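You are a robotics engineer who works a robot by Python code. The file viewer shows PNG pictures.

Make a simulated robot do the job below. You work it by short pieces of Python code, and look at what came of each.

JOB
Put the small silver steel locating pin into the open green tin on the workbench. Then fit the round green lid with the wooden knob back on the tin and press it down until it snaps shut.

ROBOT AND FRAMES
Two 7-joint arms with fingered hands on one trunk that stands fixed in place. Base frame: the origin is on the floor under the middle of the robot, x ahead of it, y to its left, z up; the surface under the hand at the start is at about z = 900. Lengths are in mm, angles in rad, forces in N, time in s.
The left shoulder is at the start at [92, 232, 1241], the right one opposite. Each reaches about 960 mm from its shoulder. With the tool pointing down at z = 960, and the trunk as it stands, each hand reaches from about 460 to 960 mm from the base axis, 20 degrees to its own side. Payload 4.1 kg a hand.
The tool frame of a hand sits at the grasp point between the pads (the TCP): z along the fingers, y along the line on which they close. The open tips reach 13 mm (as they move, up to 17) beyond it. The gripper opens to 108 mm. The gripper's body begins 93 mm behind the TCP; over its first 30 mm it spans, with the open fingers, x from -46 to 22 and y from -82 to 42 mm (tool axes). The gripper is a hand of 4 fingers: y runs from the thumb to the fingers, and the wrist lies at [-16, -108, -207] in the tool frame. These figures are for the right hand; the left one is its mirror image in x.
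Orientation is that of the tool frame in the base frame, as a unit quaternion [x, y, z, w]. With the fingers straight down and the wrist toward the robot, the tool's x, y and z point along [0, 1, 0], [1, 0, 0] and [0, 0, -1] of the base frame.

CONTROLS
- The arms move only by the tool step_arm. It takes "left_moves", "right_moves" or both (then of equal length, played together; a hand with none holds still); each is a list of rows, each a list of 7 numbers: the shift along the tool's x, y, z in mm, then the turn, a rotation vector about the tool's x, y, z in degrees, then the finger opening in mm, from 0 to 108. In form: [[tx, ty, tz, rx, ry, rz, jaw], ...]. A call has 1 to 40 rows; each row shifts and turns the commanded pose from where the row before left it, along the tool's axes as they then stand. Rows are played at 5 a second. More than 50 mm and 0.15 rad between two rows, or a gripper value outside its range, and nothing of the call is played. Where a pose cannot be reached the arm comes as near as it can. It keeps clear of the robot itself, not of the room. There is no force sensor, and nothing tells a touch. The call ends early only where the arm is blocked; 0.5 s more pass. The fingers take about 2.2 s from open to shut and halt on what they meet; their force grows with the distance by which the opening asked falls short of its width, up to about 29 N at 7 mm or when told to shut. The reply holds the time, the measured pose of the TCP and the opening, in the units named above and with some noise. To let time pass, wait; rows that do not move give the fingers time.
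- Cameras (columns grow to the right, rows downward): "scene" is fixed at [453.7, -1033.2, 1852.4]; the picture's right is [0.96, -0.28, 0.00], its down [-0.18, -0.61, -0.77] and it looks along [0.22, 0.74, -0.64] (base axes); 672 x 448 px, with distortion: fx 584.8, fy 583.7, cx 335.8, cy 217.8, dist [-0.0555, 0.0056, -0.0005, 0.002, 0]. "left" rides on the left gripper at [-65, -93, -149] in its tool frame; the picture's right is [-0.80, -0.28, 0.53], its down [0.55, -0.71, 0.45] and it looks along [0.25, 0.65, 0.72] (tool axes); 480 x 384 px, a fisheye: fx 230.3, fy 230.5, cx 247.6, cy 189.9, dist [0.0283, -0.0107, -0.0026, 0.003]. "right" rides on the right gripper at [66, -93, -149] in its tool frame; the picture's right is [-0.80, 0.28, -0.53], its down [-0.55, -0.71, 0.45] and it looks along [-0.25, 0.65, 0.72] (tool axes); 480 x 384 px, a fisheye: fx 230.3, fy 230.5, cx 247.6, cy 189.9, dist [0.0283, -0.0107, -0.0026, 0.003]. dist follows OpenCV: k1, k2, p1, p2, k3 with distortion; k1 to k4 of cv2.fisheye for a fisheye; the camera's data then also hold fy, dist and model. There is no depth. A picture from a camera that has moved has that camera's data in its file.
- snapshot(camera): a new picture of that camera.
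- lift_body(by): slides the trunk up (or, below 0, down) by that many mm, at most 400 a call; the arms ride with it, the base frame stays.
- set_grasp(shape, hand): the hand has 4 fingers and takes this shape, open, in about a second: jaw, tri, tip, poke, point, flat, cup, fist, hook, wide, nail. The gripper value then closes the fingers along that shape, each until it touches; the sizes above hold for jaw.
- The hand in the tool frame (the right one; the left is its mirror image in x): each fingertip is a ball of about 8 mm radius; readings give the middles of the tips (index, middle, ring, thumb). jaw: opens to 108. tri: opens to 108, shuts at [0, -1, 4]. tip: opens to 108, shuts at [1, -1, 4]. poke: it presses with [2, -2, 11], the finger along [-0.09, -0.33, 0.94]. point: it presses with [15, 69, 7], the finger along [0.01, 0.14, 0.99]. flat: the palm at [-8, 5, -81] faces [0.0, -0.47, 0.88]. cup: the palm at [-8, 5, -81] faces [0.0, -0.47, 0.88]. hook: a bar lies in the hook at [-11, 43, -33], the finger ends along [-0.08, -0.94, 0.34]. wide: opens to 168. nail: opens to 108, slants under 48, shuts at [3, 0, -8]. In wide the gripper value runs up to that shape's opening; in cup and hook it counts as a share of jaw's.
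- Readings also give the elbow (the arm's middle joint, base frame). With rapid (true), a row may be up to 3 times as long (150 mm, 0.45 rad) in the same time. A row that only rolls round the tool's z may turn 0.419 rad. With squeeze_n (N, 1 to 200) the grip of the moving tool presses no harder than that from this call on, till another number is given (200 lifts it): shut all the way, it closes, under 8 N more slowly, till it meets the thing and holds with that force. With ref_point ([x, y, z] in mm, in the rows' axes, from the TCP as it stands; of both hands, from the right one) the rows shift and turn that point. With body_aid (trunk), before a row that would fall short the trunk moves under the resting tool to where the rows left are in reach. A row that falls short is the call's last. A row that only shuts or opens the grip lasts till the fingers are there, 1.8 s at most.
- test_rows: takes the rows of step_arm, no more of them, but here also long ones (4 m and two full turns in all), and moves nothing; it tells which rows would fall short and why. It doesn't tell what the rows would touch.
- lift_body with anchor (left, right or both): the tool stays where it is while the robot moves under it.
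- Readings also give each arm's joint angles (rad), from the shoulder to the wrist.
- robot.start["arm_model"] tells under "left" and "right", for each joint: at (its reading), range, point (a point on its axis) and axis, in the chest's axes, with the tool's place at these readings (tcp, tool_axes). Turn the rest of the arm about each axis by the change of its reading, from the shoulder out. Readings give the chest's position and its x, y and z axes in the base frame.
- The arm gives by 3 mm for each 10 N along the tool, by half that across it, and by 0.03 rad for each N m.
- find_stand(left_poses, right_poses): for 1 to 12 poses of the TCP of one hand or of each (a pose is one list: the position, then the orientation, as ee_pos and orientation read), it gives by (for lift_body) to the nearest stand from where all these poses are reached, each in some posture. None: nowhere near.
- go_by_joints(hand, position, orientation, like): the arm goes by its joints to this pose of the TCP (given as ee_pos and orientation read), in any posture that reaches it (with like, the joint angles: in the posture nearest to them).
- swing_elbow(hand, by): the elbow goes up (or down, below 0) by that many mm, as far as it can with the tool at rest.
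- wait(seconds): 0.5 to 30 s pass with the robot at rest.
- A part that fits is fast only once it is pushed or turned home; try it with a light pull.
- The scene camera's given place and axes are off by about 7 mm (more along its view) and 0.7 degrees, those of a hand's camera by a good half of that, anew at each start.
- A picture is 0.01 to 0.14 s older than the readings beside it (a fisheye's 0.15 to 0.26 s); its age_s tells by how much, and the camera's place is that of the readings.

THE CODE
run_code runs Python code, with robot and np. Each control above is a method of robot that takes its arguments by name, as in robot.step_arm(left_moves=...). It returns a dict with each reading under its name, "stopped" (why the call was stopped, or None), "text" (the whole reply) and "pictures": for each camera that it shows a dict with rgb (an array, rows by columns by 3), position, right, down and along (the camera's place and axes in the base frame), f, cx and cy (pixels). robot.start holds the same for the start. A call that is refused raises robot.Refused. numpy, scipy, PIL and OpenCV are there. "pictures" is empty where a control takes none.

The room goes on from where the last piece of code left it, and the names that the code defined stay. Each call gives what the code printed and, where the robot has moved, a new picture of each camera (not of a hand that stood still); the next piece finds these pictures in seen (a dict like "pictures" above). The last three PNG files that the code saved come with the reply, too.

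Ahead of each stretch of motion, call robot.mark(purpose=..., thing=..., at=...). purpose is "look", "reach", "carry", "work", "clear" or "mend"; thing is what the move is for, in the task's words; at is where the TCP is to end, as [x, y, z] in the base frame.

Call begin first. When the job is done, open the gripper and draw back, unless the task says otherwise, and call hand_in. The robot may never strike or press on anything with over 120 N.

Request:
begin()

```text
The code runs in /workdir/runs/start0.
clock: 0.0
left_ee_pos: [566.0, -13.2, 1257.6]
left_orientation: [0.707, 0.707, 0.001, -0.001]
left_grip_width: 107.7
left_shape: jaw
left_fingertips: [[-9.5, 61.2, 4.3], [10.4, 61.3, 4.0], [27.4, 61.8, -0.6], [6.6, -61.7, 1.8]]
left_joint angles: [1.667, 0.651, -0.888, 2.058, 1.272, -1.951, 1.613]
left_elbow: [456.5, 318.2, 1325.2]
right_ee_pos: [503.6, -481.4, 1211.9]
right_orientation: [0.707, 0.707, 0.0, -0.001]
right_grip_width: 107.7
right_shape: jaw
right_fingertips: [[9.0, 60.7, 4.2], [-9.4, 62.1, 3.3], [-28.6, 61.9, 0.1], [-7.0, -60.4, 2.3]]
right_joint angles: [0.232, 1.569, 0.361, 2.164, 1.504, -1.538, 0.653]
right_elbow: [127.8, -617.8, 1239.5]
trunk travel left (down, up): [-725.0, 215.0]
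chest position: [4.4, -1.8, 1218.4]
chest axes: [[1.0, -0.0004, -0.0035], [0.0004, 1.0, 0.0019], [0.0035, -0.0019, 1.0]]
at 0 s; pictures: scene, right, left
```

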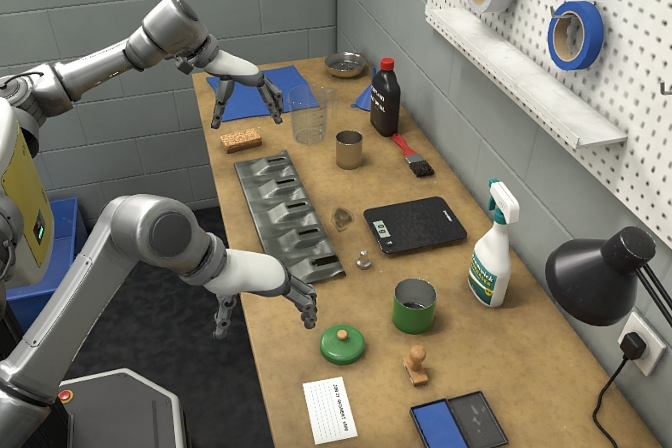

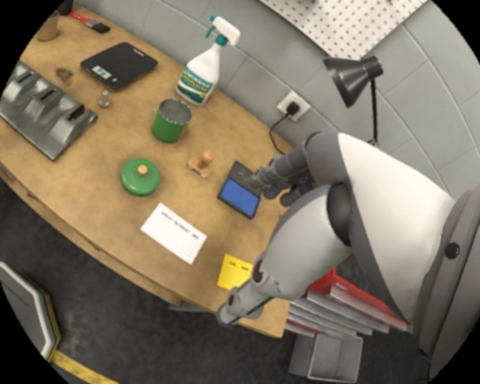

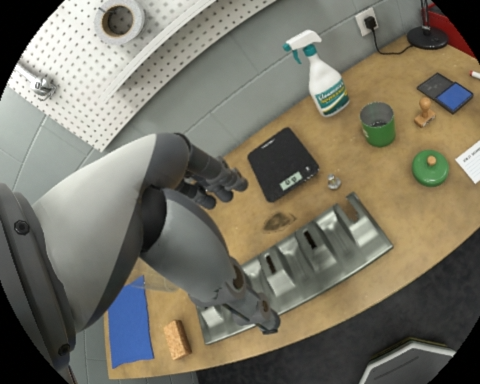

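```python
import numpy as np, cv2
from PIL import Image
print(robot.start.keys())
P=robot.start['pictures']
for k,v in P.items():
    print(k,{a:b for a,b in v.items() if a!='rgb'})
print(robot.start['arm_model'])
def crop(p,x0,y0,x1,y1,s,name):
    im=Image.fromarray(p['rgb'][y0:y1,x0:x1]).resize(((x1-x0)*s,(y1-y0)*s),Image.BICUBIC)
    im.save(name)
crop(P['scene'],300,230,460,390,6,'a.png')
crop(P['right'],80,70,230,220,6,'b.png')
crop(P['left'],310,80,470,210,6,'c.png')
```

```text
dict_keys(['stopped', 'text', 'clock', 'left_ee_pos', 'left_orientation', 'left_grip_width', 'left_shape', 'left_fingertips', 'left_joint angles', 'left_elbow', 'right_ee_pos', 'right_orientation', 'right_grip_width', 'right_shape', 'right_fingertips', 'right_joint angles', 'right_elbow', 'trunk travel left (down, up)', 'chest position', 'chest axes', 'pictures', 'arm_model'])
scene {'position': array([  453.7, -1033.2,  1852.4]), 'right': array([ 0.9594, -0.2821,  0.    ]), 'down': array([-0.1799, -0.6119, -0.7702]), 'along': array([ 0.2173,  0.7389, -0.6378]), 'f': 584.8, 'cx': 335.8, 'cy': 217.8, 'fy': 583.7, 'dist': array([-0.0555,  0.0056, -0.0005,  0.002 ,  0.    ]), 'model': 'radial', 'age_s': 0.042}
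right {'position': array([ 409.4, -415.3, 1359.3]), 'right': array([ 0.2844, -0.7977,  0.5317]), 'down': array([-0.706 , -0.5495, -0.4467]), 'along': array([ 0.6486, -0.2482, -0.7195]), 'f': 230.3, 'cx': 247.6, 'cy': 189.9, 'fy': 230.5, 'dist': array([ 0.0283, -0.0107, -0.0026,  0.003 ]), 'model': 'fisheye', 'age_s': 0.178}
left {'position': array([ 474.2,  -79.3, 1407. ]), 'right': array([-0.2841, -0.7964, -0.5339]), 'down': array([-0.7051,  0.5509, -0.4466]), 'along': array([ 0.6498,  0.2496, -0.718 ]), 'f': 230.3, 'cx': 247.6, 'cy': 189.9, 'fy': 230.5, 'dist': array([ 0.0283, -0.0107, -0.0026,  0.003 ]), 'model': 'fisheye', 'age_s': 0.197}
{'left': {'at': [1.66627, 0.65136, -0.88802, 2.05792, 1.27235, -1.95215, 1.61216], 'range': [[-1.15192, 2.96706], [-0.40143, 2.56563], [-2.56563, 2.56563], [0.03491, 2.51327], [-2.86234, 2.86234], [-2.00713, 2.00713], [-3.00197, 3.00197]], 'point': [[65.8, 167.9, 0.2], [87.3, 234.5, 22.9], [194.6, 269.3, 44.7], [451.4, 322.4, 108.6], [453.3, 219.8, 149.0], [447.4, 9.2, 250.2], [480.8, 9.1, 206.5]], 'axis': [[0.001, -0.9559, -0.2937], [-0.0986, -0.2924, 0.9512], [-0.934, -0.3026, -0.1899], [0.2931, -0.3455, -0.8915], [0.2568, 0.9266, -0.2747], [-0.794, 0.0402, -0.6066], [-0.607, 0.0022, 0.7947]], 'slides': [False, False, False, False, False, False, False], 'tcp': [557.0, -7.6, 44.0], 'tool_axes': [[0.0004, 1.0, -0.0024], [1.0, -0.0004, 0.0065], [0.0065, -0.0024, -1.0]]}, 'right': {'at': [0.23161, 1.56923, 0.36111, 2.16438, 1.5043, -1.53816, 0.65328], 'range': [[-1.15192, 2.96706], [-0.40143, 2.56563], [-2.56563, 2.56563], [0.03491, 2.51327], [-2.86234, 2.86234], [-2.00713, 2.00713], [-3.00197, 3.00197]], 'point': [[65.8, -163.4, 0.8], [70.8, -236.8, 1.5], [78.6, -351.4, 2.5], [123.1, -616.9, 22.1], [208.3, -577.5, 80.0], [385.9, -492.5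, 206.0], [419.2, -492.6, 162.2]], 'axis': [[-0.001, -0.9548, 0.2973], [-0.9725, -0.0683, -0.2226], [0.0682, -0.9976, 0.0081], [-0.5519, -0.0309, 0.8333], [0.6508, 0.6089, 0.4536], [0.4836, -0.793, 0.3706], [0.6063, -0.0019, -0.7952]], 'slides': [False, False, False, False, False, False, False], 'tcp': [495.3, -476.9, -0.4], 'tool_axes': [[-0.0004, 1.0, -0.0027], [1.0, 0.0004, 0.0056], [0.0056, -0.0027, -1.0]]}}
at 0 s; pictures: a.png, b.png, c.png
```

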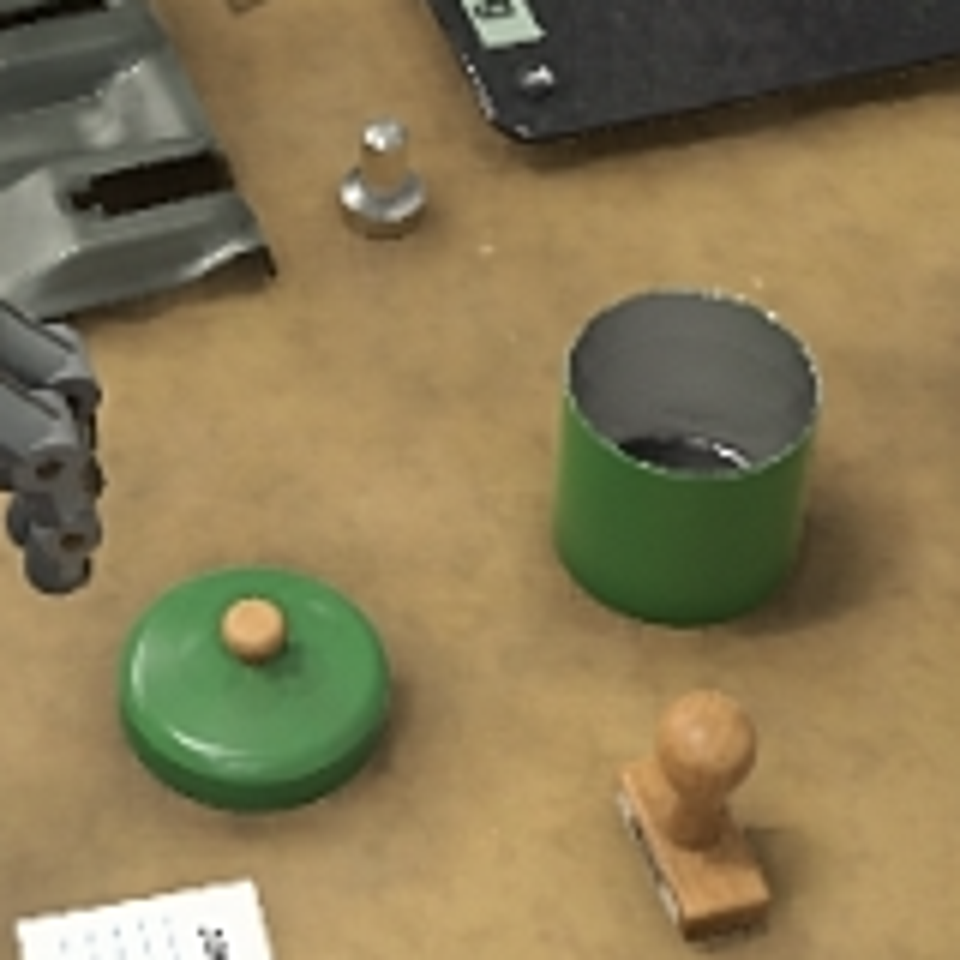

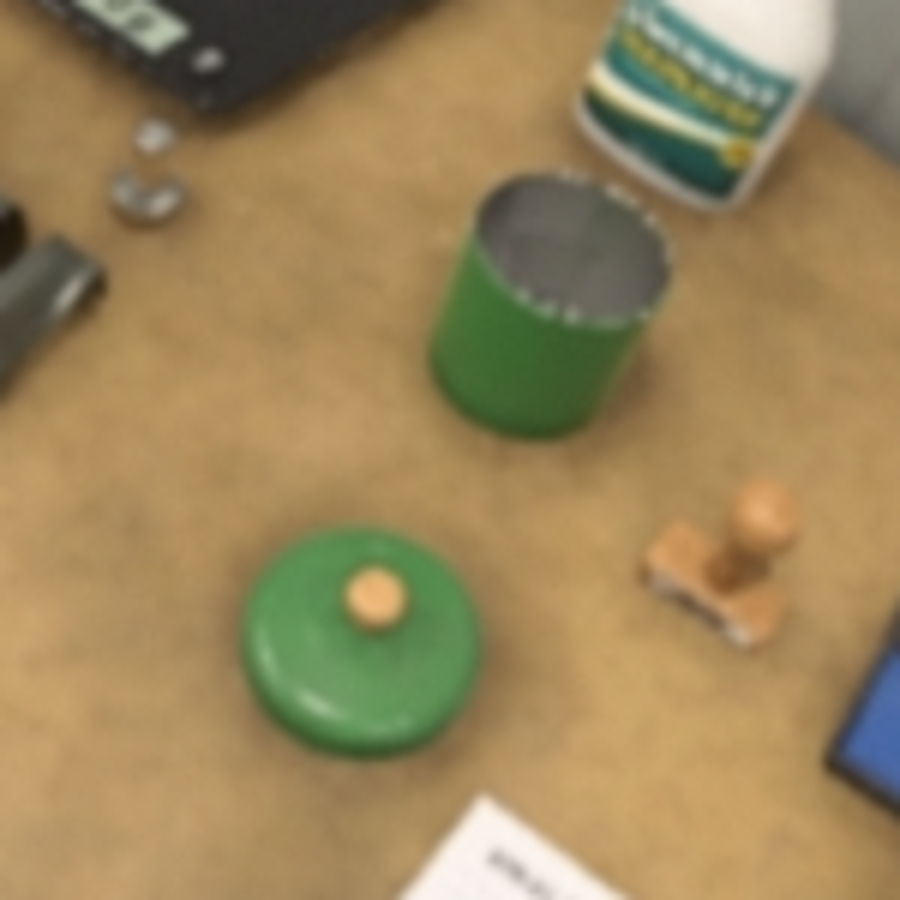

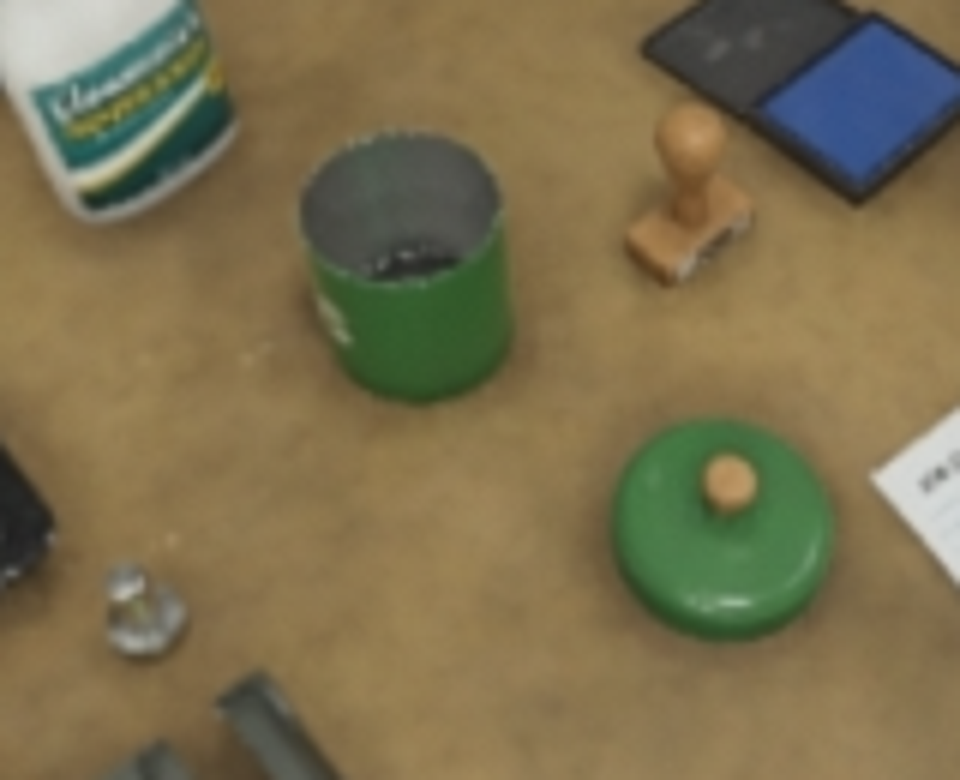

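```python
from scipy.spatial.transform import Rotation as Ro
from scipy.optimize import least_squares
def Km(p): return np.array([[p['f'],0,p['cx']],[0,p['fy'],p['cy']],[0,0,1.]])
def Rm(p): return np.array([p['right'],p['down'],p['along']])
def ray(p,uv):
    a=np.array(uv,float).reshape(-1,1,2)
    if p['model']=='fisheye': n=cv2.fisheye.undistortPoints(a,Km(p),np.array(p['dist']))
    else: n=cv2.undistortPoints(a,Km(p),np.array(p['dist']))
    n=n.reshape(-1,2); d=np.c_[n,np.ones(len(n))]@Rm(p)
    d/=np.linalg.norm(d,axis=1)[:,None]
    return d[0] if np.ndim(uv)==1 else d
def proj(p,X):
    X0=np.array(X,float); c=(X0.reshape(-1,3)-p['position'])@Rm(p).T
    if p['model']=='fisheye':
        r=np.hypot(c[:,0],c[:,1]); th=np.arctan2(r,c[:,2]); k=p['dist']
        td=th*(1+k[0]*th**2+k[1]*th**4+k[2]*th**6+k[3]*th**8)
        uv=np.c_[p['f']*td*c[:,0]/r+p['cx'],p['fy']*td*c[:,1]/r+p['cy']]
    else:
        uv=cv2.projectPoints(c,np.zeros(3),np.zeros(3),Km(p),np.array(p['dist']))[0].reshape(-1,2)
    return uv[0] if X0.ndim==1 else uv
def onz(p,uv,z):
    d=ray(p,uv); return p['position']+d*(z-p['position'][2])/d[2]
def tri(obs):
    A=np.zeros((3,3));b=np.zeros(3)
    for p,uv in obs:
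        d=ray(p,uv);M=np.eye(3)-np.outer(d,d);A+=M;b+=M@p['position']
    X=np.linalg.solve(A,b)
    return X,[np.round(proj(p,X)-uv,1) for p,uv in obs]
def cp(x0,y0,s,u,v): return np.array([x0+(u+.5)/s-.5,y0+(v+.5)/s-.5])
S=lambda u,v:(P['scene'],cp(300,230,6,u,v))
R_=lambda u,v:(P['right'],cp(80,70,6,u,v))
L_=lambda u,v:(P['left'],cp(310,80,6,u,v))
pts={'knob':[S(254,624),R_(377,595),L_(731,479)],'pintop':[S(385,134),R_(155,137),L_(126,582)],
'pincollar':[S(383,195),R_(148,195),L_(146,617)],'tin':[S(693,382),R_(572,248),L_(402,208)],
'stamp':[S(707,738),R_(765,515),L_(690,140)],'card':[S(252,882),R_(484,794),L_(872,474)]}
for k,o in pts.items():
    X,e=tri(o); print(k,X.round(1),e, [tri([o[i],o[j]])[0].round(1) for i,j in((0,1),(0,2),(1,2))])
```

```text
knob [ 666.4 -330.5  946.4] [array([-3.1,  1.1]), array([ 1.2, -0.1]), array([-2. , -1.2])] [array([ 672.9, -325.2,  937.7]), array([ 667.1, -332. ,  946.8]), array([ 660.2, -329.5,  951.6])]
pintop [ 783.  -120.4  945.1] [array([-2.1,  1.6]), array([ 0.7, -0.1]), array([-1.8, -1.2])] [array([ 791.4, -110.7,  936.2]), array([ 783.7, -121.3,  945.5]), array([ 776.5, -122.2,  948.7])]
pincollar [ 783.  -121.4  913.6] [array([-2.1,  1.7]), array([ 0.8, -0.5]), array([-1.5, -0.9])] [array([ 790.9, -111.8,  903.9]), array([ 783.6, -122.3,  914.9]), array([ 777.2, -123.1,  916.3])]
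tin [ 829.  -302.7  981.7] [array([-2.8,  1.8]), array([ 1.3, -0.1]), array([-2.2, -0.9])] [array([ 837.9, -296.1,  974. ]), array([ 829.7, -304.5,  982.7]), array([ 819.3, -302.1,  987.2])]
stamp [ 783.1 -429.6  966.1] [array([-3.1,  1.6]), array([ 1.4, -0. ]), array([-2.1, -0.8])] [array([ 790.3, -425.7,  959.4]), array([ 783.6, -431.5,  967.4]), array([ 773.6, -426.5,  972.9])]
card [ 645.  -399.9  908.7] [array([-3.1,  0.6]), array([1.3, 0.3]), array([-2. , -1.1])] [array([ 651. , -395.7,  899.6]), array([ 645.4, -402. ,  909.1]), array([ 638.2, -397.1,  917. ])]
at 0 s; pictures: none, as the robot has not moved
```

```python
def avg(cam,n=4):
    L=[robot.snapshot(camera=cam)['pictures'][cam] for i in range(n)]
    p=dict(L[0]); p['rgb']=np.mean([l['rgb'] for l in L],0).round().astype(np.uint8)
    for k in('position','right','down','along'): p[k]=np.mean([l[k] for l in L],0)
    return p
P0={c:avg(c) for c in('scene','right','left')}
for c in P0: print(P0[c]['position'],P0[c]['along'],P0[c]['rgb'].shape)
crop(P0['scene'],190,220,350,360,6,'a.png')
crop(P0['scene'],160,20,320,160,6,'b.png')
crop(P0['right'],200,120,380,340,5,'c.png')
```

```text
[  453.7 -1033.2  1852.4] [ 0.2173  0.7389 -0.6378] (448, 672, 3)
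[ 409.4 -415.3 1359.3] [ 0.6486 -0.2482 -0.7195] (384, 480, 3)
[ 474.2  -79.3 1407. ] [ 0.6498  0.2496 -0.718 ] (384, 480, 3)
at 0 s; pictures: a.png, b.png, c.png
```

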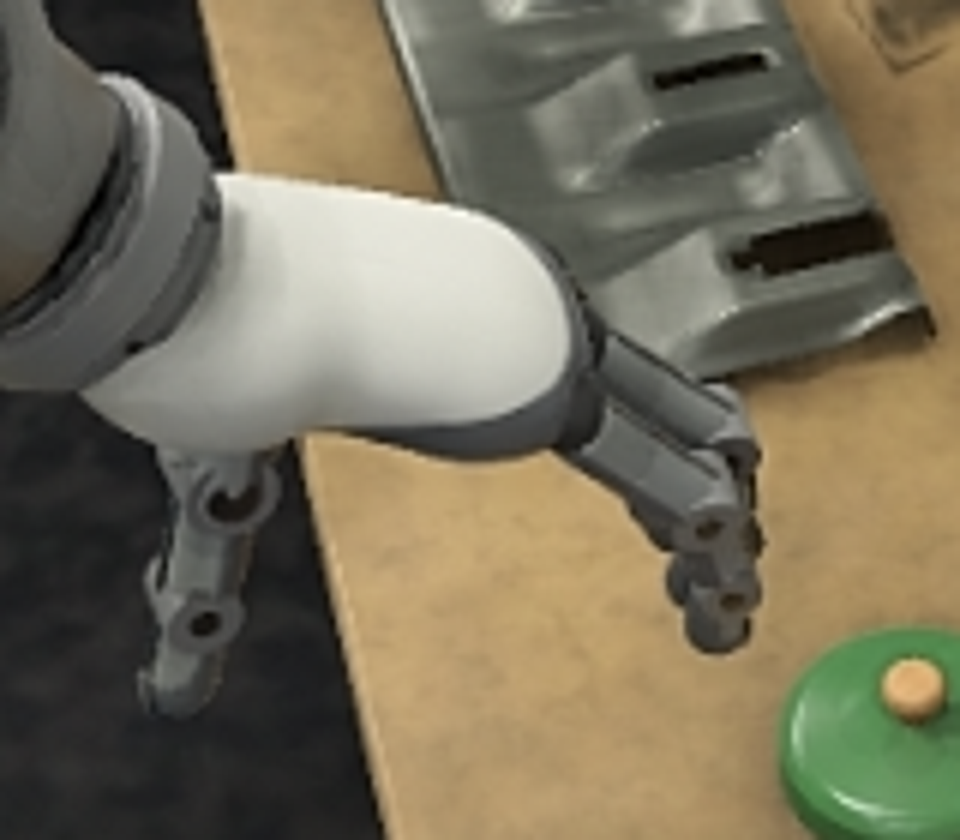

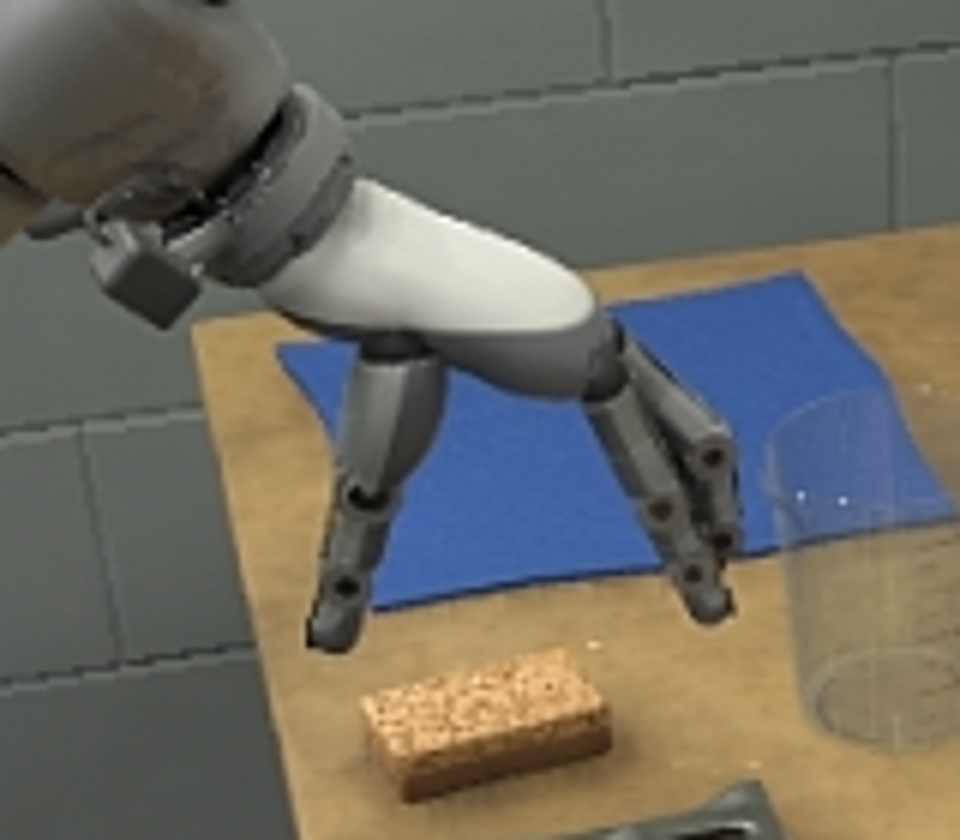

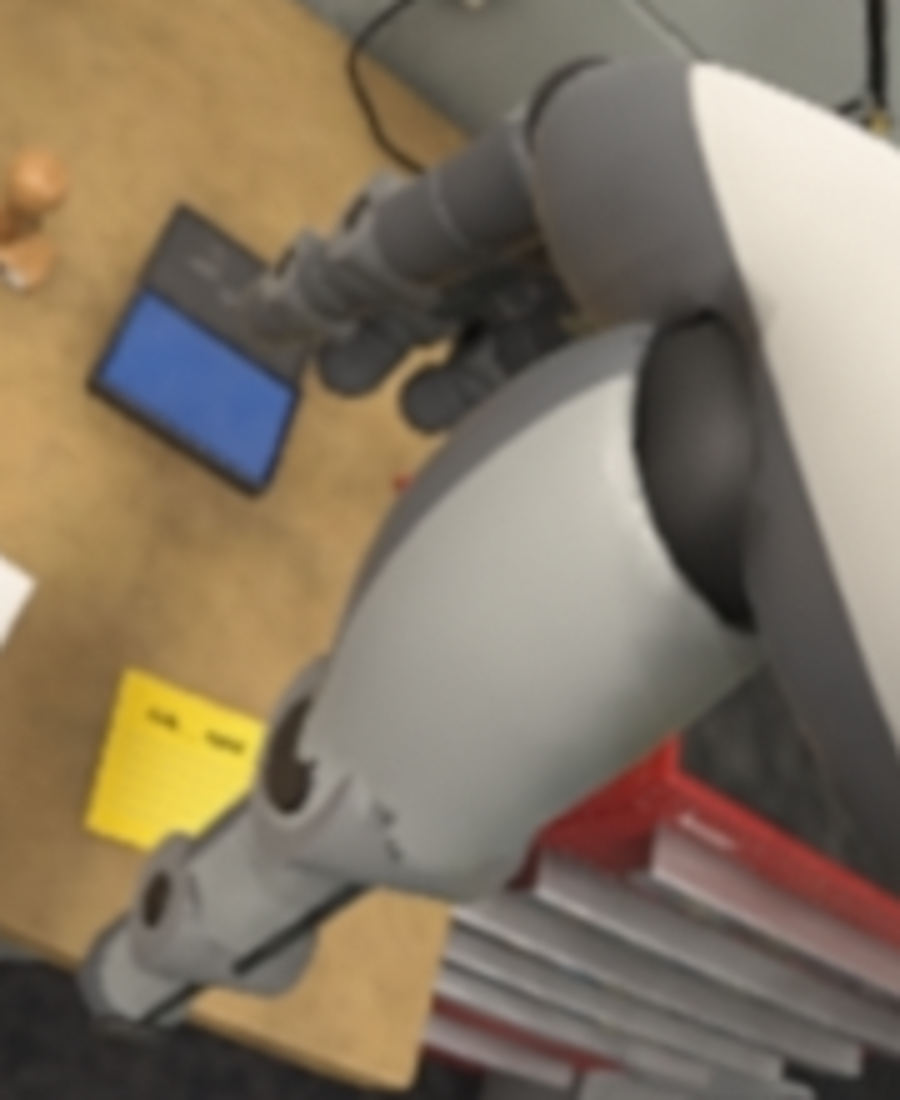

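```python
from PIL import ImageDraw
st=robot.start
def pose(r,h='right'): return np.array(r[h+'_ee_pos'],float),Ro.from_quat(r[h+'_orientation'])
def tips(r,h='right'):
    t,R=pose(r,h); return t+R.apply(np.array(r[h+'_fingertips']))
def ball(p,X,rad,n=40):
    d=X-p['position'];d/=np.linalg.norm(d);a=np.cross(d,[0,0,1.]);a/=np.linalg.norm(a);b=np.cross(d,a)
    t=np.linspace(0,2*np.pi,n);return X+rad*(np.outer(np.cos(t),a)+np.outer(np.sin(t),b))
def circ(c,r,n=73):
    t=np.linspace(0,2*np.pi,n);return np.array(c,float)+r*np.c_[np.cos(t),np.sin(t),0*t]
def ov(p,box,s,name,curves=(),pts=(),gam=1.0):
    x0,y0,x1,y1=[int(b) for b in box]
    a=p['rgb']
    if gam!=1: a=(255*(a/255.)**gam).astype(np.uint8)
    im=Image.fromarray(a).crop((x0,y0,x1,y1)).resize(((x1-x0)*s,(y1-y0)*s),Image.BICUBIC)
    d=ImageDraw.Draw(im)
    f=lambda uv:[tuple(q) for q in (np.atleast_2d(uv)-[x0,y0]+.5)*s-.5]
    for c in curves: d.line(f(proj(p,c)),fill=(255,0,0),width=1)
    for X in pts:
        u,v=f(proj(p,X))[0]; d.line([(u-5,v),(u+5,v)],fill=(255,0,255)); d.line([(u,v-5),(u,v+5)],fill=(255,0,255))
    im.save(name); return im
def stack(ims,name,vert=False):
    W=max(i.width for i in ims) if vert else sum(i.width for i in ims)
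    H=sum(i.height for i in ims) if vert else max(i.height for i in ims)
    o=Image.new('RGB',(W,H));k=0
    for i in ims:
        o.paste(i,(0,k) if vert else (k,0)); k+=i.height if vert else i.width
    o.save(name)
p=P0['scene']
i1=ov(p,(200,290,330,350),8,'t.png',[ball(p,X,8) for X in tips(st)],gam=.7)
i2=ov(p,(200,80,330,140),8,'t.png',[ball(p,X,8) for X in tips(st,'left')],gam=.7)
stack([i1,i2],'a.png',True)
p=P0['right']; ov(p,(200,150,330,340),6,'b.png',[ball(p,X,8) for X in tips(st)],gam=.7)
p=P0['left']; ov(p,(160,150,290,340),6,'c.png',[ball(p,X,8) for X in tips(st,'left')],gam=.7)
```

```text
at 0 s; pictures: a.png, b.png, c.png
```

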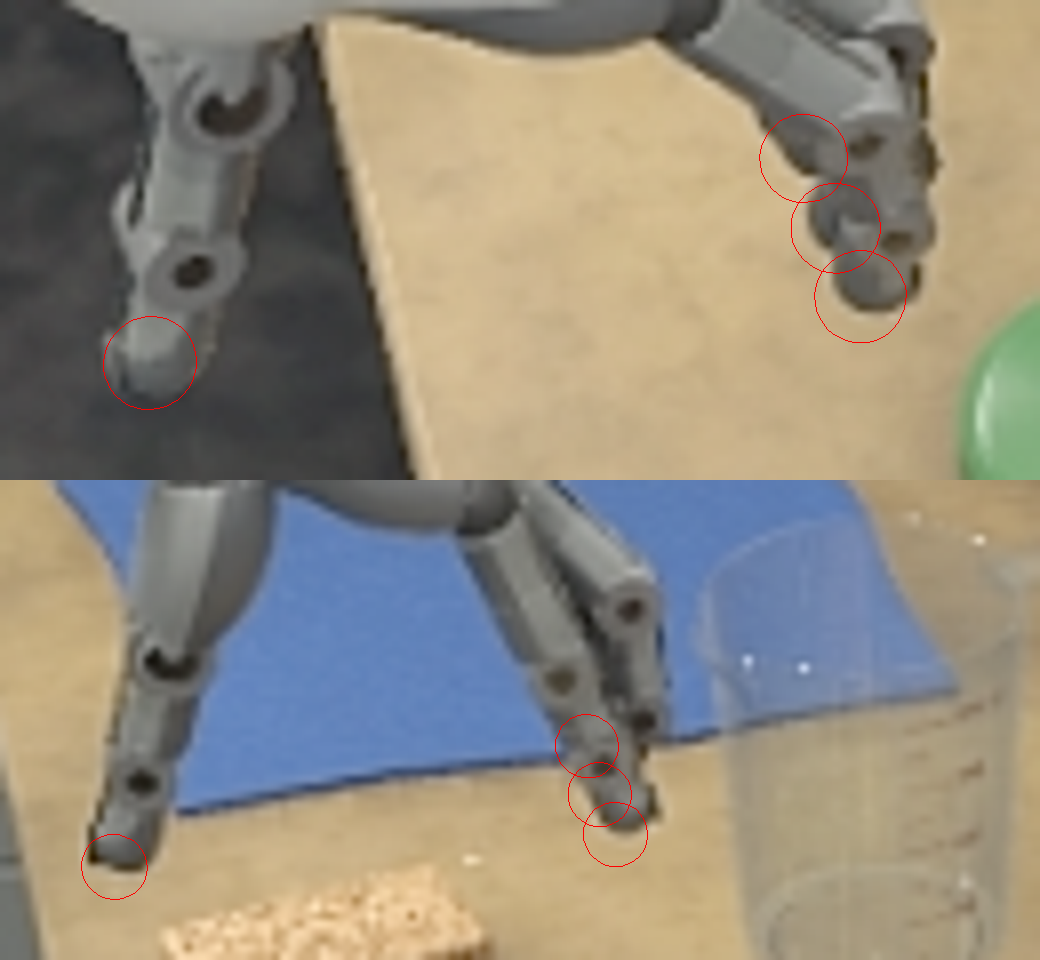

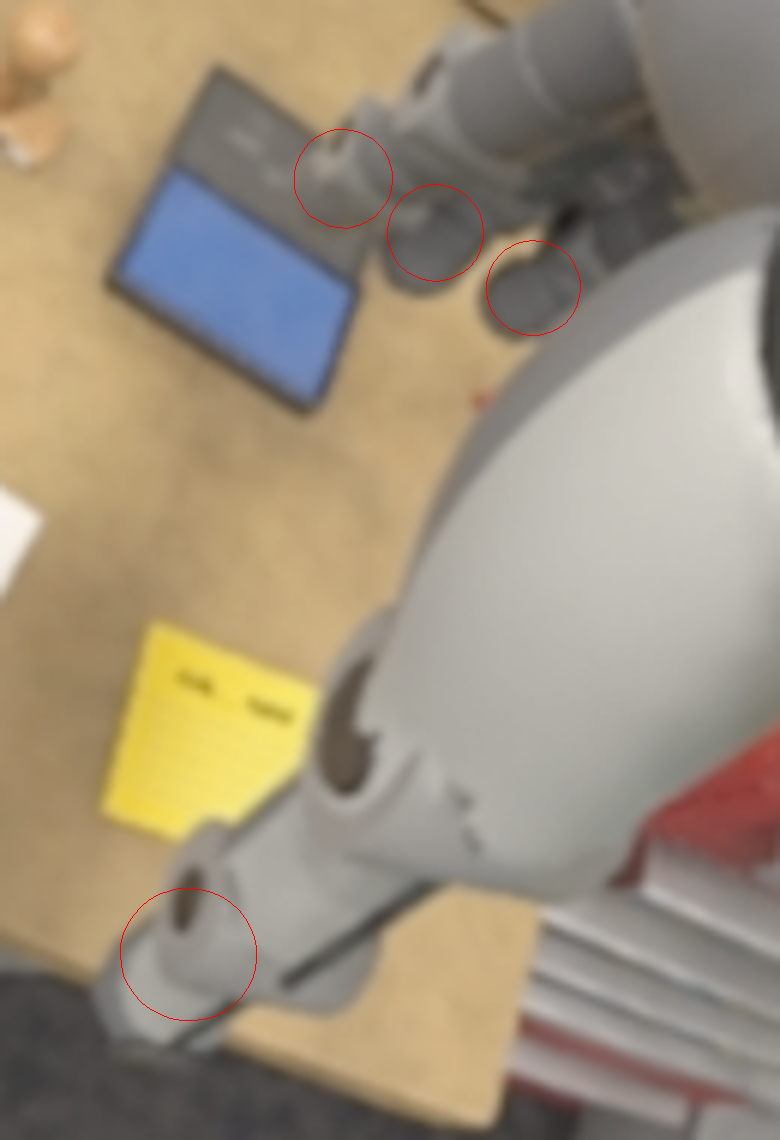

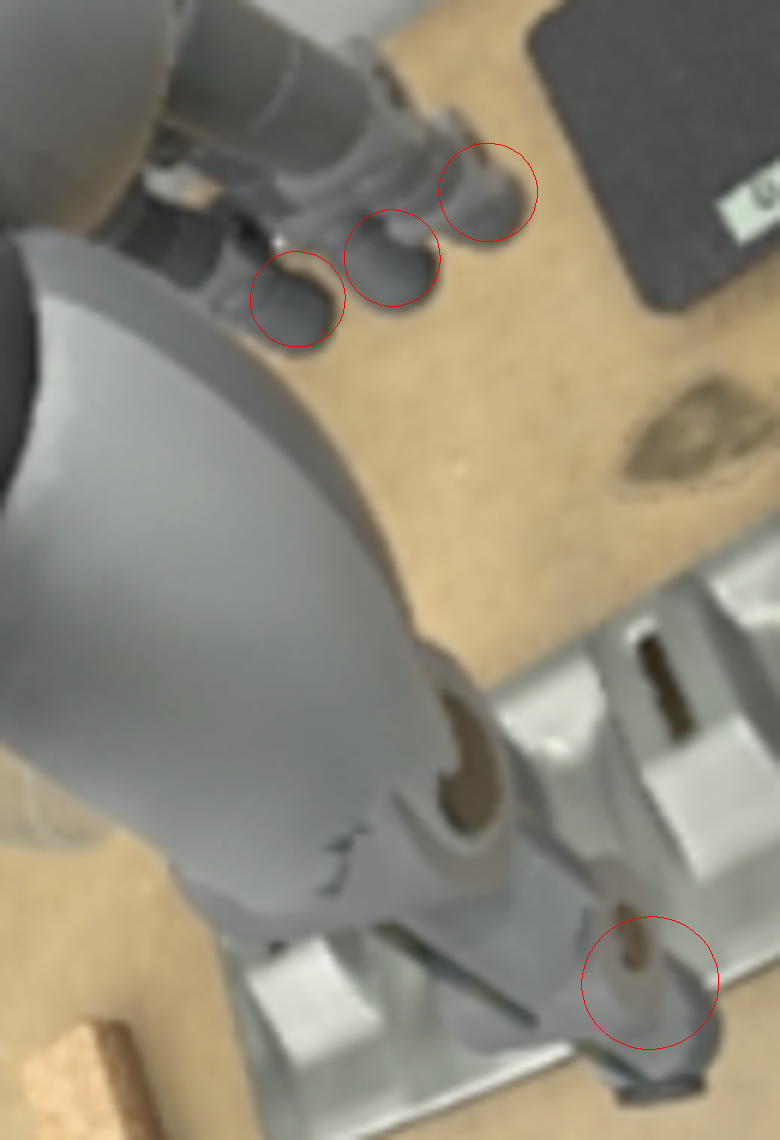

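```python
RD=Ro.from_matrix(np.array([[0,1,0],[1,0,0],[0,0,-1.]]).T)
def ori(yaw,pitch=0): # yaw about base z; pitch about tool x
    return Ro.from_euler('z',yaw,degrees=True)*RD*Ro.from_euler('x',pitch,degrees=True)
def rows_from(poses,t0,R0):
    rows=[]
    for t,R,j in poses:
        rows.append([*map(float,R0.inv().apply(t-t0)),*map(float,np.degrees((R0.inv()*R).as_rotvec())),float(j)])
        t0,R0=t,R
    return rows
t0,R0=pose(st)
for yaw in(0,10,20):
    ps=[(np.array(a,float),ori(yaw),40) for a in([650,-300,1110],[785,-118,1000],[785,-118,930],[785,-118,1040],[830,-302,1040],[830,-302,950],[830,-302,1030],[667,-330,1000],[667,-330,930],[830,-302,1030],[830,-302,990])]
    r=robot.test_rows(right_moves=rows_from(ps,t0,R0)); print(yaw,r['text'])
p=P0['scene']
print('sheet corner',onz(p,cp(300,230,6,272,272),903),'scale corner',onz(p,cp(300,230,6,520,140),910))
ov(P0['scene'],(335,235,395,285),16,'a.png')
ov(P0['scene'],(312,315,372,372),16,'b.png')
ov(P0['scene'],(385,272,445,340),14,'c.png')
```

```text
0 every row is in reach
right fingertips at the last pose, as now bent (base frame): [[890.0, -292.0, 988.0], [891.0, -311.0, 988.0], [891.0, -329.0, 992.0], [768.0, -308.0, 990.0]]
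10 every row is in reach
right fingertips at the last pose, as now bent (base frame): [[887.0, -282.0, 988.0], [892.0, -300.0, 988.0], [895.0, -318.0, 992.0], [770.0, -318.0, 990.0]]
20 every row is in reach
right fingertips at the last pose, as now bent (base frame): [[883.0, -272.0, 988.0], [890.0, -289.0, 988.0], [897.0, -306.0, 992.0], [774.0, -328.0, 990.0]]
sheet corner [ 739.40828398 -135.21258446  903.        ] scale corner [852.12357885 -99.64788024 910.        ]
at 0 s; pictures: scene, a.png, b.png, c.png
```

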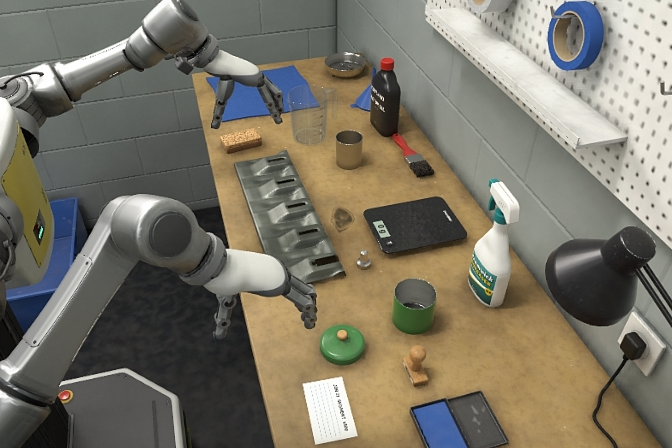

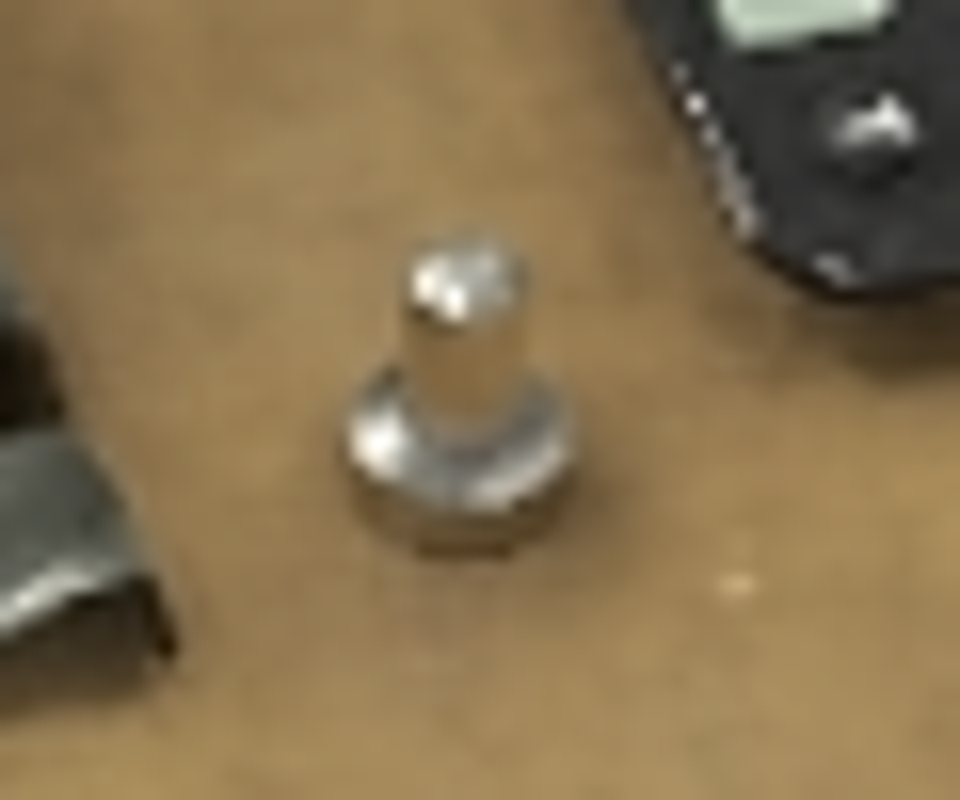

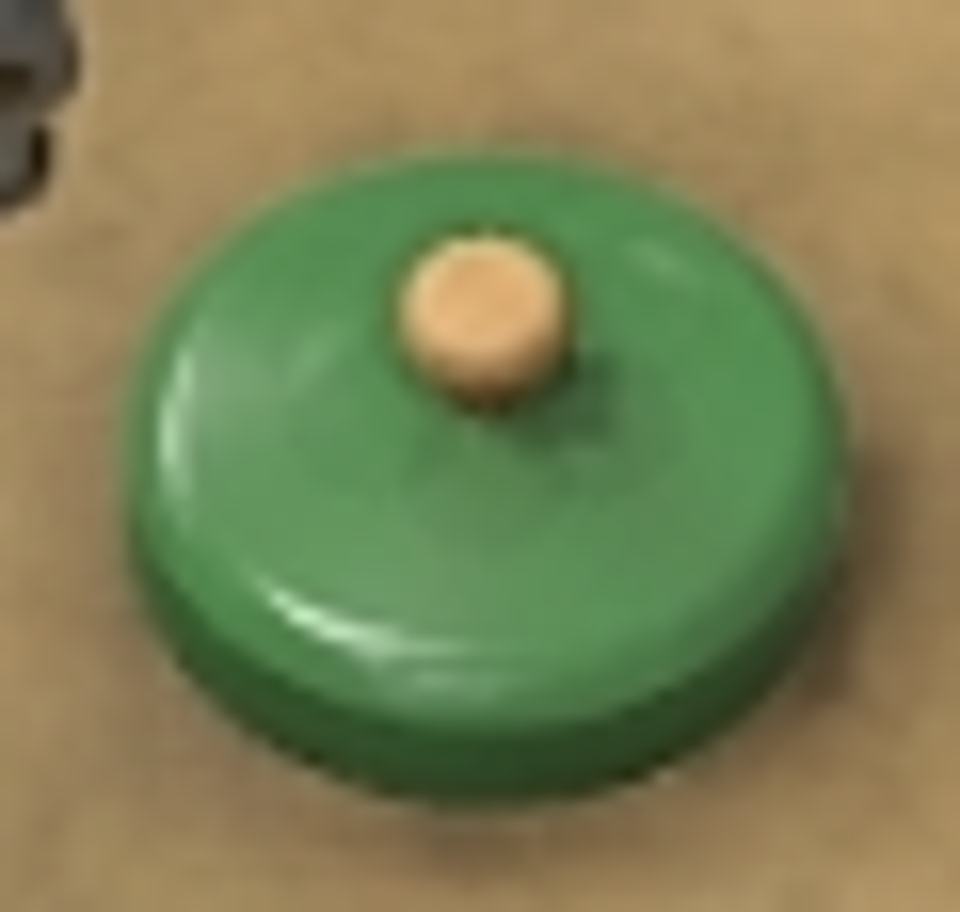

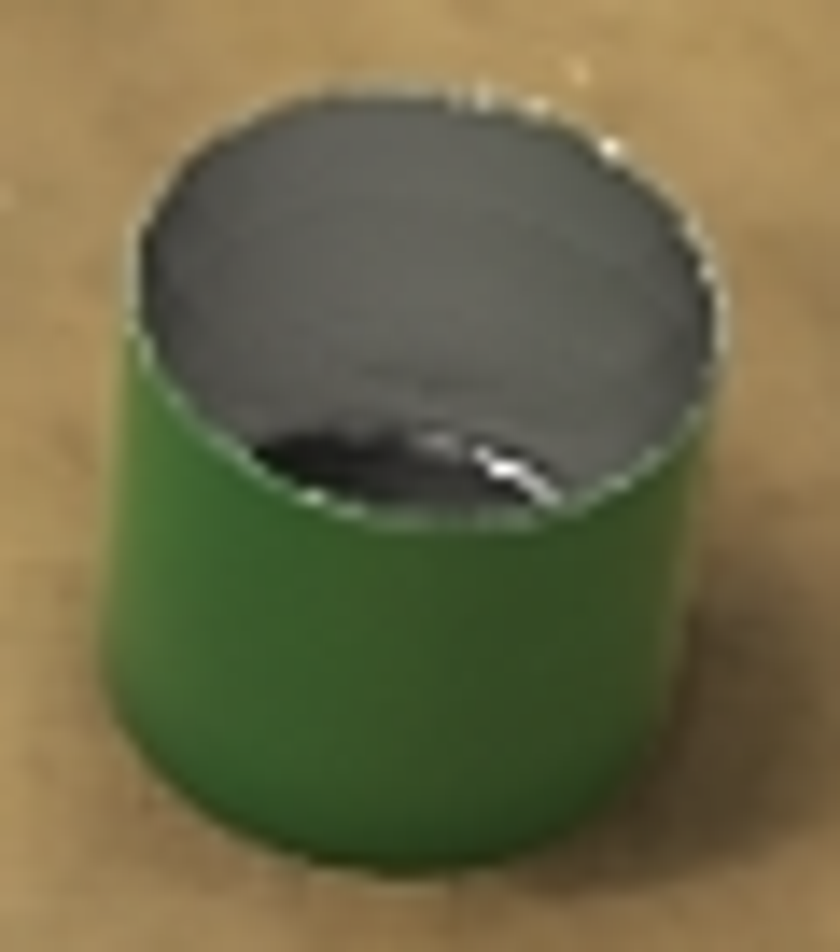

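```python
from scipy.spatial.transform import Slerp
from scipy.interpolate import CubicSpline
C={'t':t0.copy(),'R':R0,'j':108.}
LOG=[]
def show(r):
    t,R=pose(r); print('stopped',r['stopped'],'clock',r['clock'],'pos',t,'err',(t-C['t']).round(1),'rot err deg',np.degrees((C['R'].inv()*R).as_rotvec()).round(2),'grip',r['right_grip_width'])
    print(' tips',r['right_fingertips'],'joints',r['right_joint angles'],'elbow',r['right_elbow'],'chest',r['chest position'])
def plan(way,R=None,j=None,vmax=42.,n=None,jspan=(0,1)):
    way=np.array([C['t']]+[np.array(w,float) for w in way])
    R=C['R'] if R is None else R; j=C['j'] if j is None else j
    d=np.r_[0,np.cumsum(np.linalg.norm(np.diff(way,axis=0),axis=1)+1e-6)]
    from scipy.interpolate import PchipInterpolator
    f=PchipInterpolator(d,way) 
    u=np.linspace(0,d[-1],400);q=f(u);s=np.r_[0,np.cumsum(np.linalg.norm(np.diff(q,axis=0),axis=1)+1e-9)]
    ang=(C['R'].inv()*R).magnitude()
    if n is None: n=int(max(2,np.ceil(1.5*s[-1]/vmax),np.ceil(1.5*ang/0.13)))
    sl=Slerp([0,1],Ro.concatenate([C['R'],R]));out=[]
    for k in range(1,n+1):
        x=k/n;e=min(1,x*x*(3-2*x)); a=np.clip((x-jspan[0])/(jspan[1]-jspan[0]),0,1)
        out.append((f(np.interp(e*s[-1],s,u)),sl(e),C['j']+(j-C['j'])*a))
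    return out
def play(ps,**kw):
    global last
    r=robot.step_arm(right_moves=rows_from(ps,C['t'],C['R']),**kw)
    C['t'],C['R'],C['j']=np.array(ps[-1][0],float),ps[-1][1],ps[-1][2]
    last=r; LOG.append(r); show(r); return r
def go(way,R=None,j=None,vmax=42.,n=None,jspan=(0,1),**kw): return play(plan(way,R,j,vmax,n,jspan),**kw)
robot.mark(purpose='reach',thing='small silver steel locating pin',at=[785,-118,930])
r=robot.set_grasp(shape='tri',hand='right'); show(r)
r=go([[680,-275,1075]],ori(6),j=70)
P1={c:avg(c) for c in('scene','right','left')}; r1=r
```

```text
stopped None clock 0.9 pos [ 503.1 -481.5 1213. ] err [-0.5 -0.1  1.1] rot err deg [0. 0. 0.] grip 105.4
 tips [[10.6, 60.5, 3.6], [-9.4, 62.1, 3.3], [-28.5, -9.3, -57.8], [-7.0, -60.4, 2.3]] joints [0.232, 1.569, 0.36, 2.164, 1.504, -1.538, 0.654] elbow [127.8, -617.8, 1239.5] chest [4.4, -1.8, 1218.4]
stopped None clock 4.3 pos [ 679.2 -274.2 1074.1] err [-0.8  0.8 -0.9] rot err deg [ 0.  0. -0.] grip 71.0
 tips [[8.9, 41.9, 4.6], [-9.6, 42.9, 4.1], [-26.6, -8.5, -60.4], [-5.5, -42.9, 3.0]] joints [0.923, 1.035, -0.625, 2.007, 0.956, -1.503, 0.864] elbow [340.2, -517.0, 1145.8] chest [5.7, -1.7, 1218.3]
at 4 s; pictures: scene, right
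```

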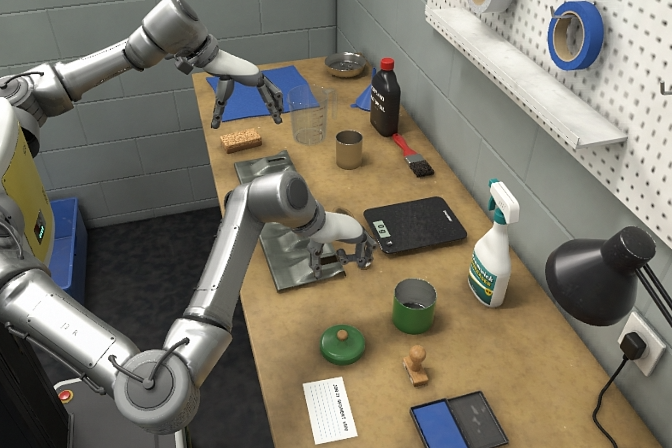

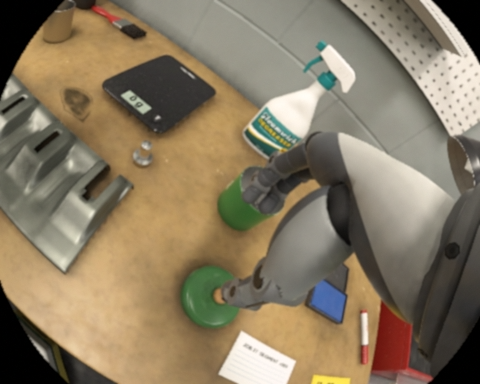

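```python
X0,X1,Y0,Y1=530,1060,-640,160
gx,gy=np.meshgrid(np.arange(X0,X1,1.),np.arange(Y0,Y1,1.),indexing='ij')
def rect(p,z=900):
    uv=proj(p,np.c_[gx.ravel(),gy.ravel(),np.full(gx.size,z)]).astype(np.float32)
    return cv2.remap(p['rgb'],uv[:,0].reshape(gx.shape),uv[:,1].reshape(gx.shape),cv2.INTER_CUBIC)
ims=[Image.fromarray(rect(p)[::-1,::-1]) for p in(P0['scene'],P0['right'],P0['left'],P1['right'])]
stack(ims[:2],'a.png',True);stack(ims[2:],'b.png',True)
```

```text
at 4 s; pictures: a.png, b.png
```

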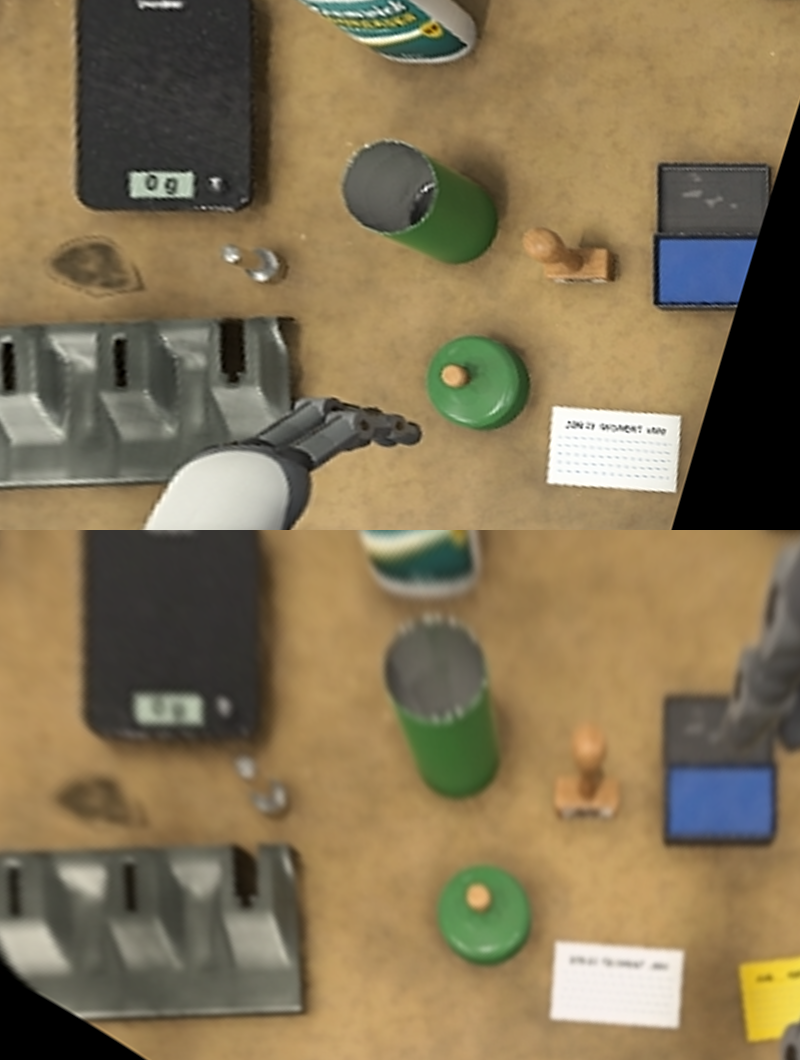

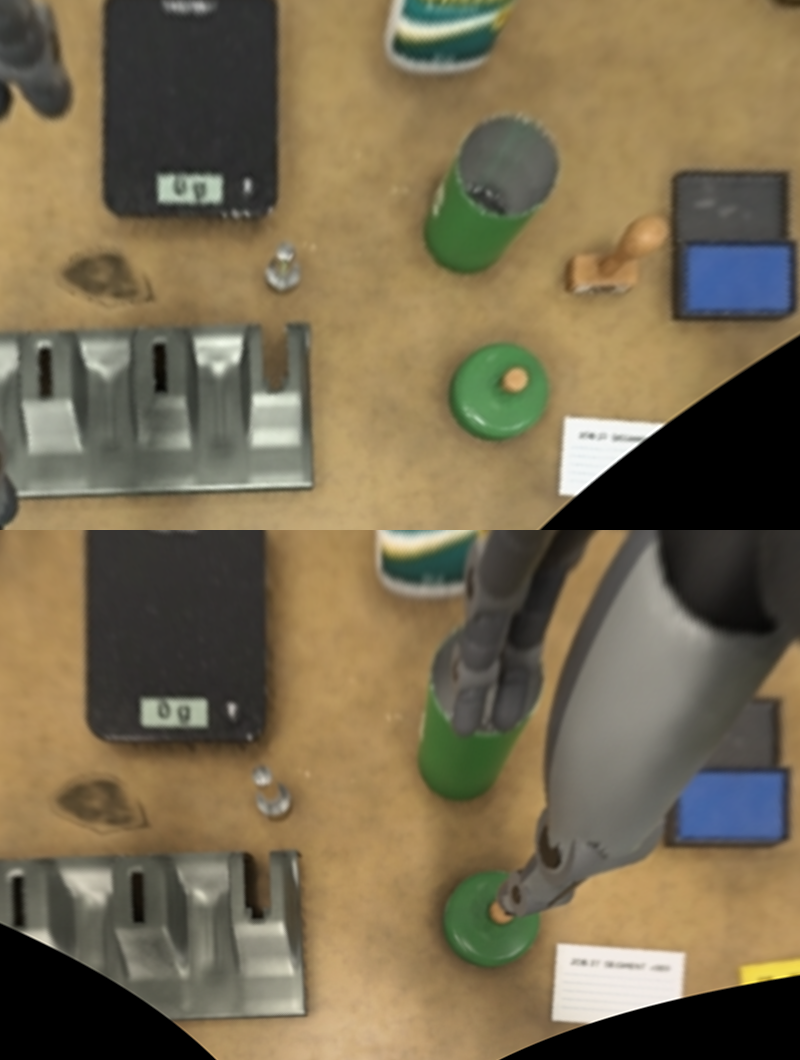

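```python
V={'s0':('scene',P0['scene']),'r0':('right',P0['right']),'l0':('left',P0['left']),'r1':('right',P1['right'])}
CAL={'scene':np.zeros(6),'right':np.zeros(6),'left':np.zeros(6)}
VE={}
def corr(p,c,e=None):
    q=dict(p);M=Rm(p); M=Ro.from_matrix(M.T).as_matrix().T
    c=c if e is None else c+e
    q['position']=p['position']+c[:3]@M
    M2=Ro.from_rotvec(c[3:]).as_matrix().T@M
    q['right'],q['down'],q['along']=M2; return q
def view(k): return corr(V[k][1],CAL[V[k][0]],VE.get(k))
def patch(p,X,h,step=.5):
    g=np.arange(-h,h+1e-6,step);a,b=np.meshgrid(g,g,indexing='ij')
    uv=proj(p,np.c_[X[0]+a.ravel(),X[1]+b.ravel(),np.full(a.size,X[2])]).astype(np.float32)
    return cv2.remap(p['rgb'].astype(np.float32),uv[:,0].reshape(a.shape),uv[:,1].reshape(a.shape),cv2.INTER_CUBIC)
def match(kr,k,X,h=18,sr=14,Xk=None):
    Xk=X if Xk is None else Xk
    T=cv2.GaussianBlur(patch(view(kr),X,h).mean(2),(0,0),3 if kr[0]=='s' else 1.5);I=cv2.GaussianBlur(patch(view(k),Xk,h+sr).mean(2),(0,0),3 if k[0]=='s' else 1.5)
    m=cv2.matchTemplate(I,T,cv2.TM_CCOEFF_NORMED);i,j=np.unravel_index(m.argmax(),m.shape)
    if min(i,j)==0 or max(i,j)==m.shape[0]-1: return None,0
    di=.5*(m[i-1,j]-m[i+1,j])/(m[i-1,j]-2*m[i,j]+m[i+1,j]);dj=.5*(m[i,j-1]-m[i,j+1])/(m[i,j-1]-2*m[i,j]+m[i,j+1])
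    return proj(view(k),Xk+[(i+di)*.5-sr,(j+dj)*.5-sr,0]),m.max()
def rp(u,v,z,k='r1'): return onz(view(k),proj(V[k][1],np.array([X1-1-v,Y1-1-u,900.])),z)
F={'stain':(rp(100,272,900),32,900),'card1':(rp(557,413,900),18,900),'card2':(rp(686,422,900),18,900),'card3':(rp(553,489,900),16,900),'card4':(rp(680,494,900),14,900),
'disp':(rp(175,181,918),30,None),'note':(rp(741,436,900),14,900),'ink1':(rp(680,309,910),14,None),'ink2':(rp(786,306,910),14,None),
'sheet':(rp(305,486,902),14,None),'scale1':(rp(92,205,912),14,None)}
OBS={}
for n,(X,h,z) in F.items():
    OBS[n]={'r1':proj(view('r1'),X)}
    s=n
    for k in('s0','r0','l0'):
        uv,sc=match('r1',k,X,h,18)
        s+=f' {k}:{sc:.2f}'
        if sc>.9: OBS[n][k]=uv; s+=str((onz(view(k),uv,X[2])-X)[:2].round(1))
    print(s)
ov(P1['right'],(120,130,170,180),16,'a.png')
```

```text
stain s0:1.00[6.9 5.4] r0:0.99[1.7 1.2] l0:1.00[-3.4 -5.6]
card1 s0:0.99[7.2 5. ] r0:0.99[2.1 2. ] l0:0.99[-3.6 -7.1]
card2 s0:0.98[7.3 4.7] r0:0.98[2.5 1.5] l0:0.00
card3 s0:0.94[7.2 4.6] r0:0.94[1.6 1.6] l0:0.92[-2.9 -6.2]
card4 s0:0.00 r0:0.00 l0:0.00
disp s0:0.97[6.8 4.5] r0:0.98[1.5 1.1] l0:0.99[-3.7 -6. ]
note s0:1.00[ 7.  14.6] r0:0.98[3.  1.6] l0:0.00
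ink1 s0:0.79 r0:0.82 l0:0.98[-3.3 -8.1]
ink2 s0:1.00[2.4 4.4] r0:0.92[-2.9  4.4] l0:0.99[-3.2 -9.1]
sheet s0:0.00 r0:0.83 l0:0.87
scale1 s0:0.99[6.7 7.4] r0:0.99[2.3 1.2] l0:0.99[-5.  -8.4]
at 4 s; pictures: a.png
```

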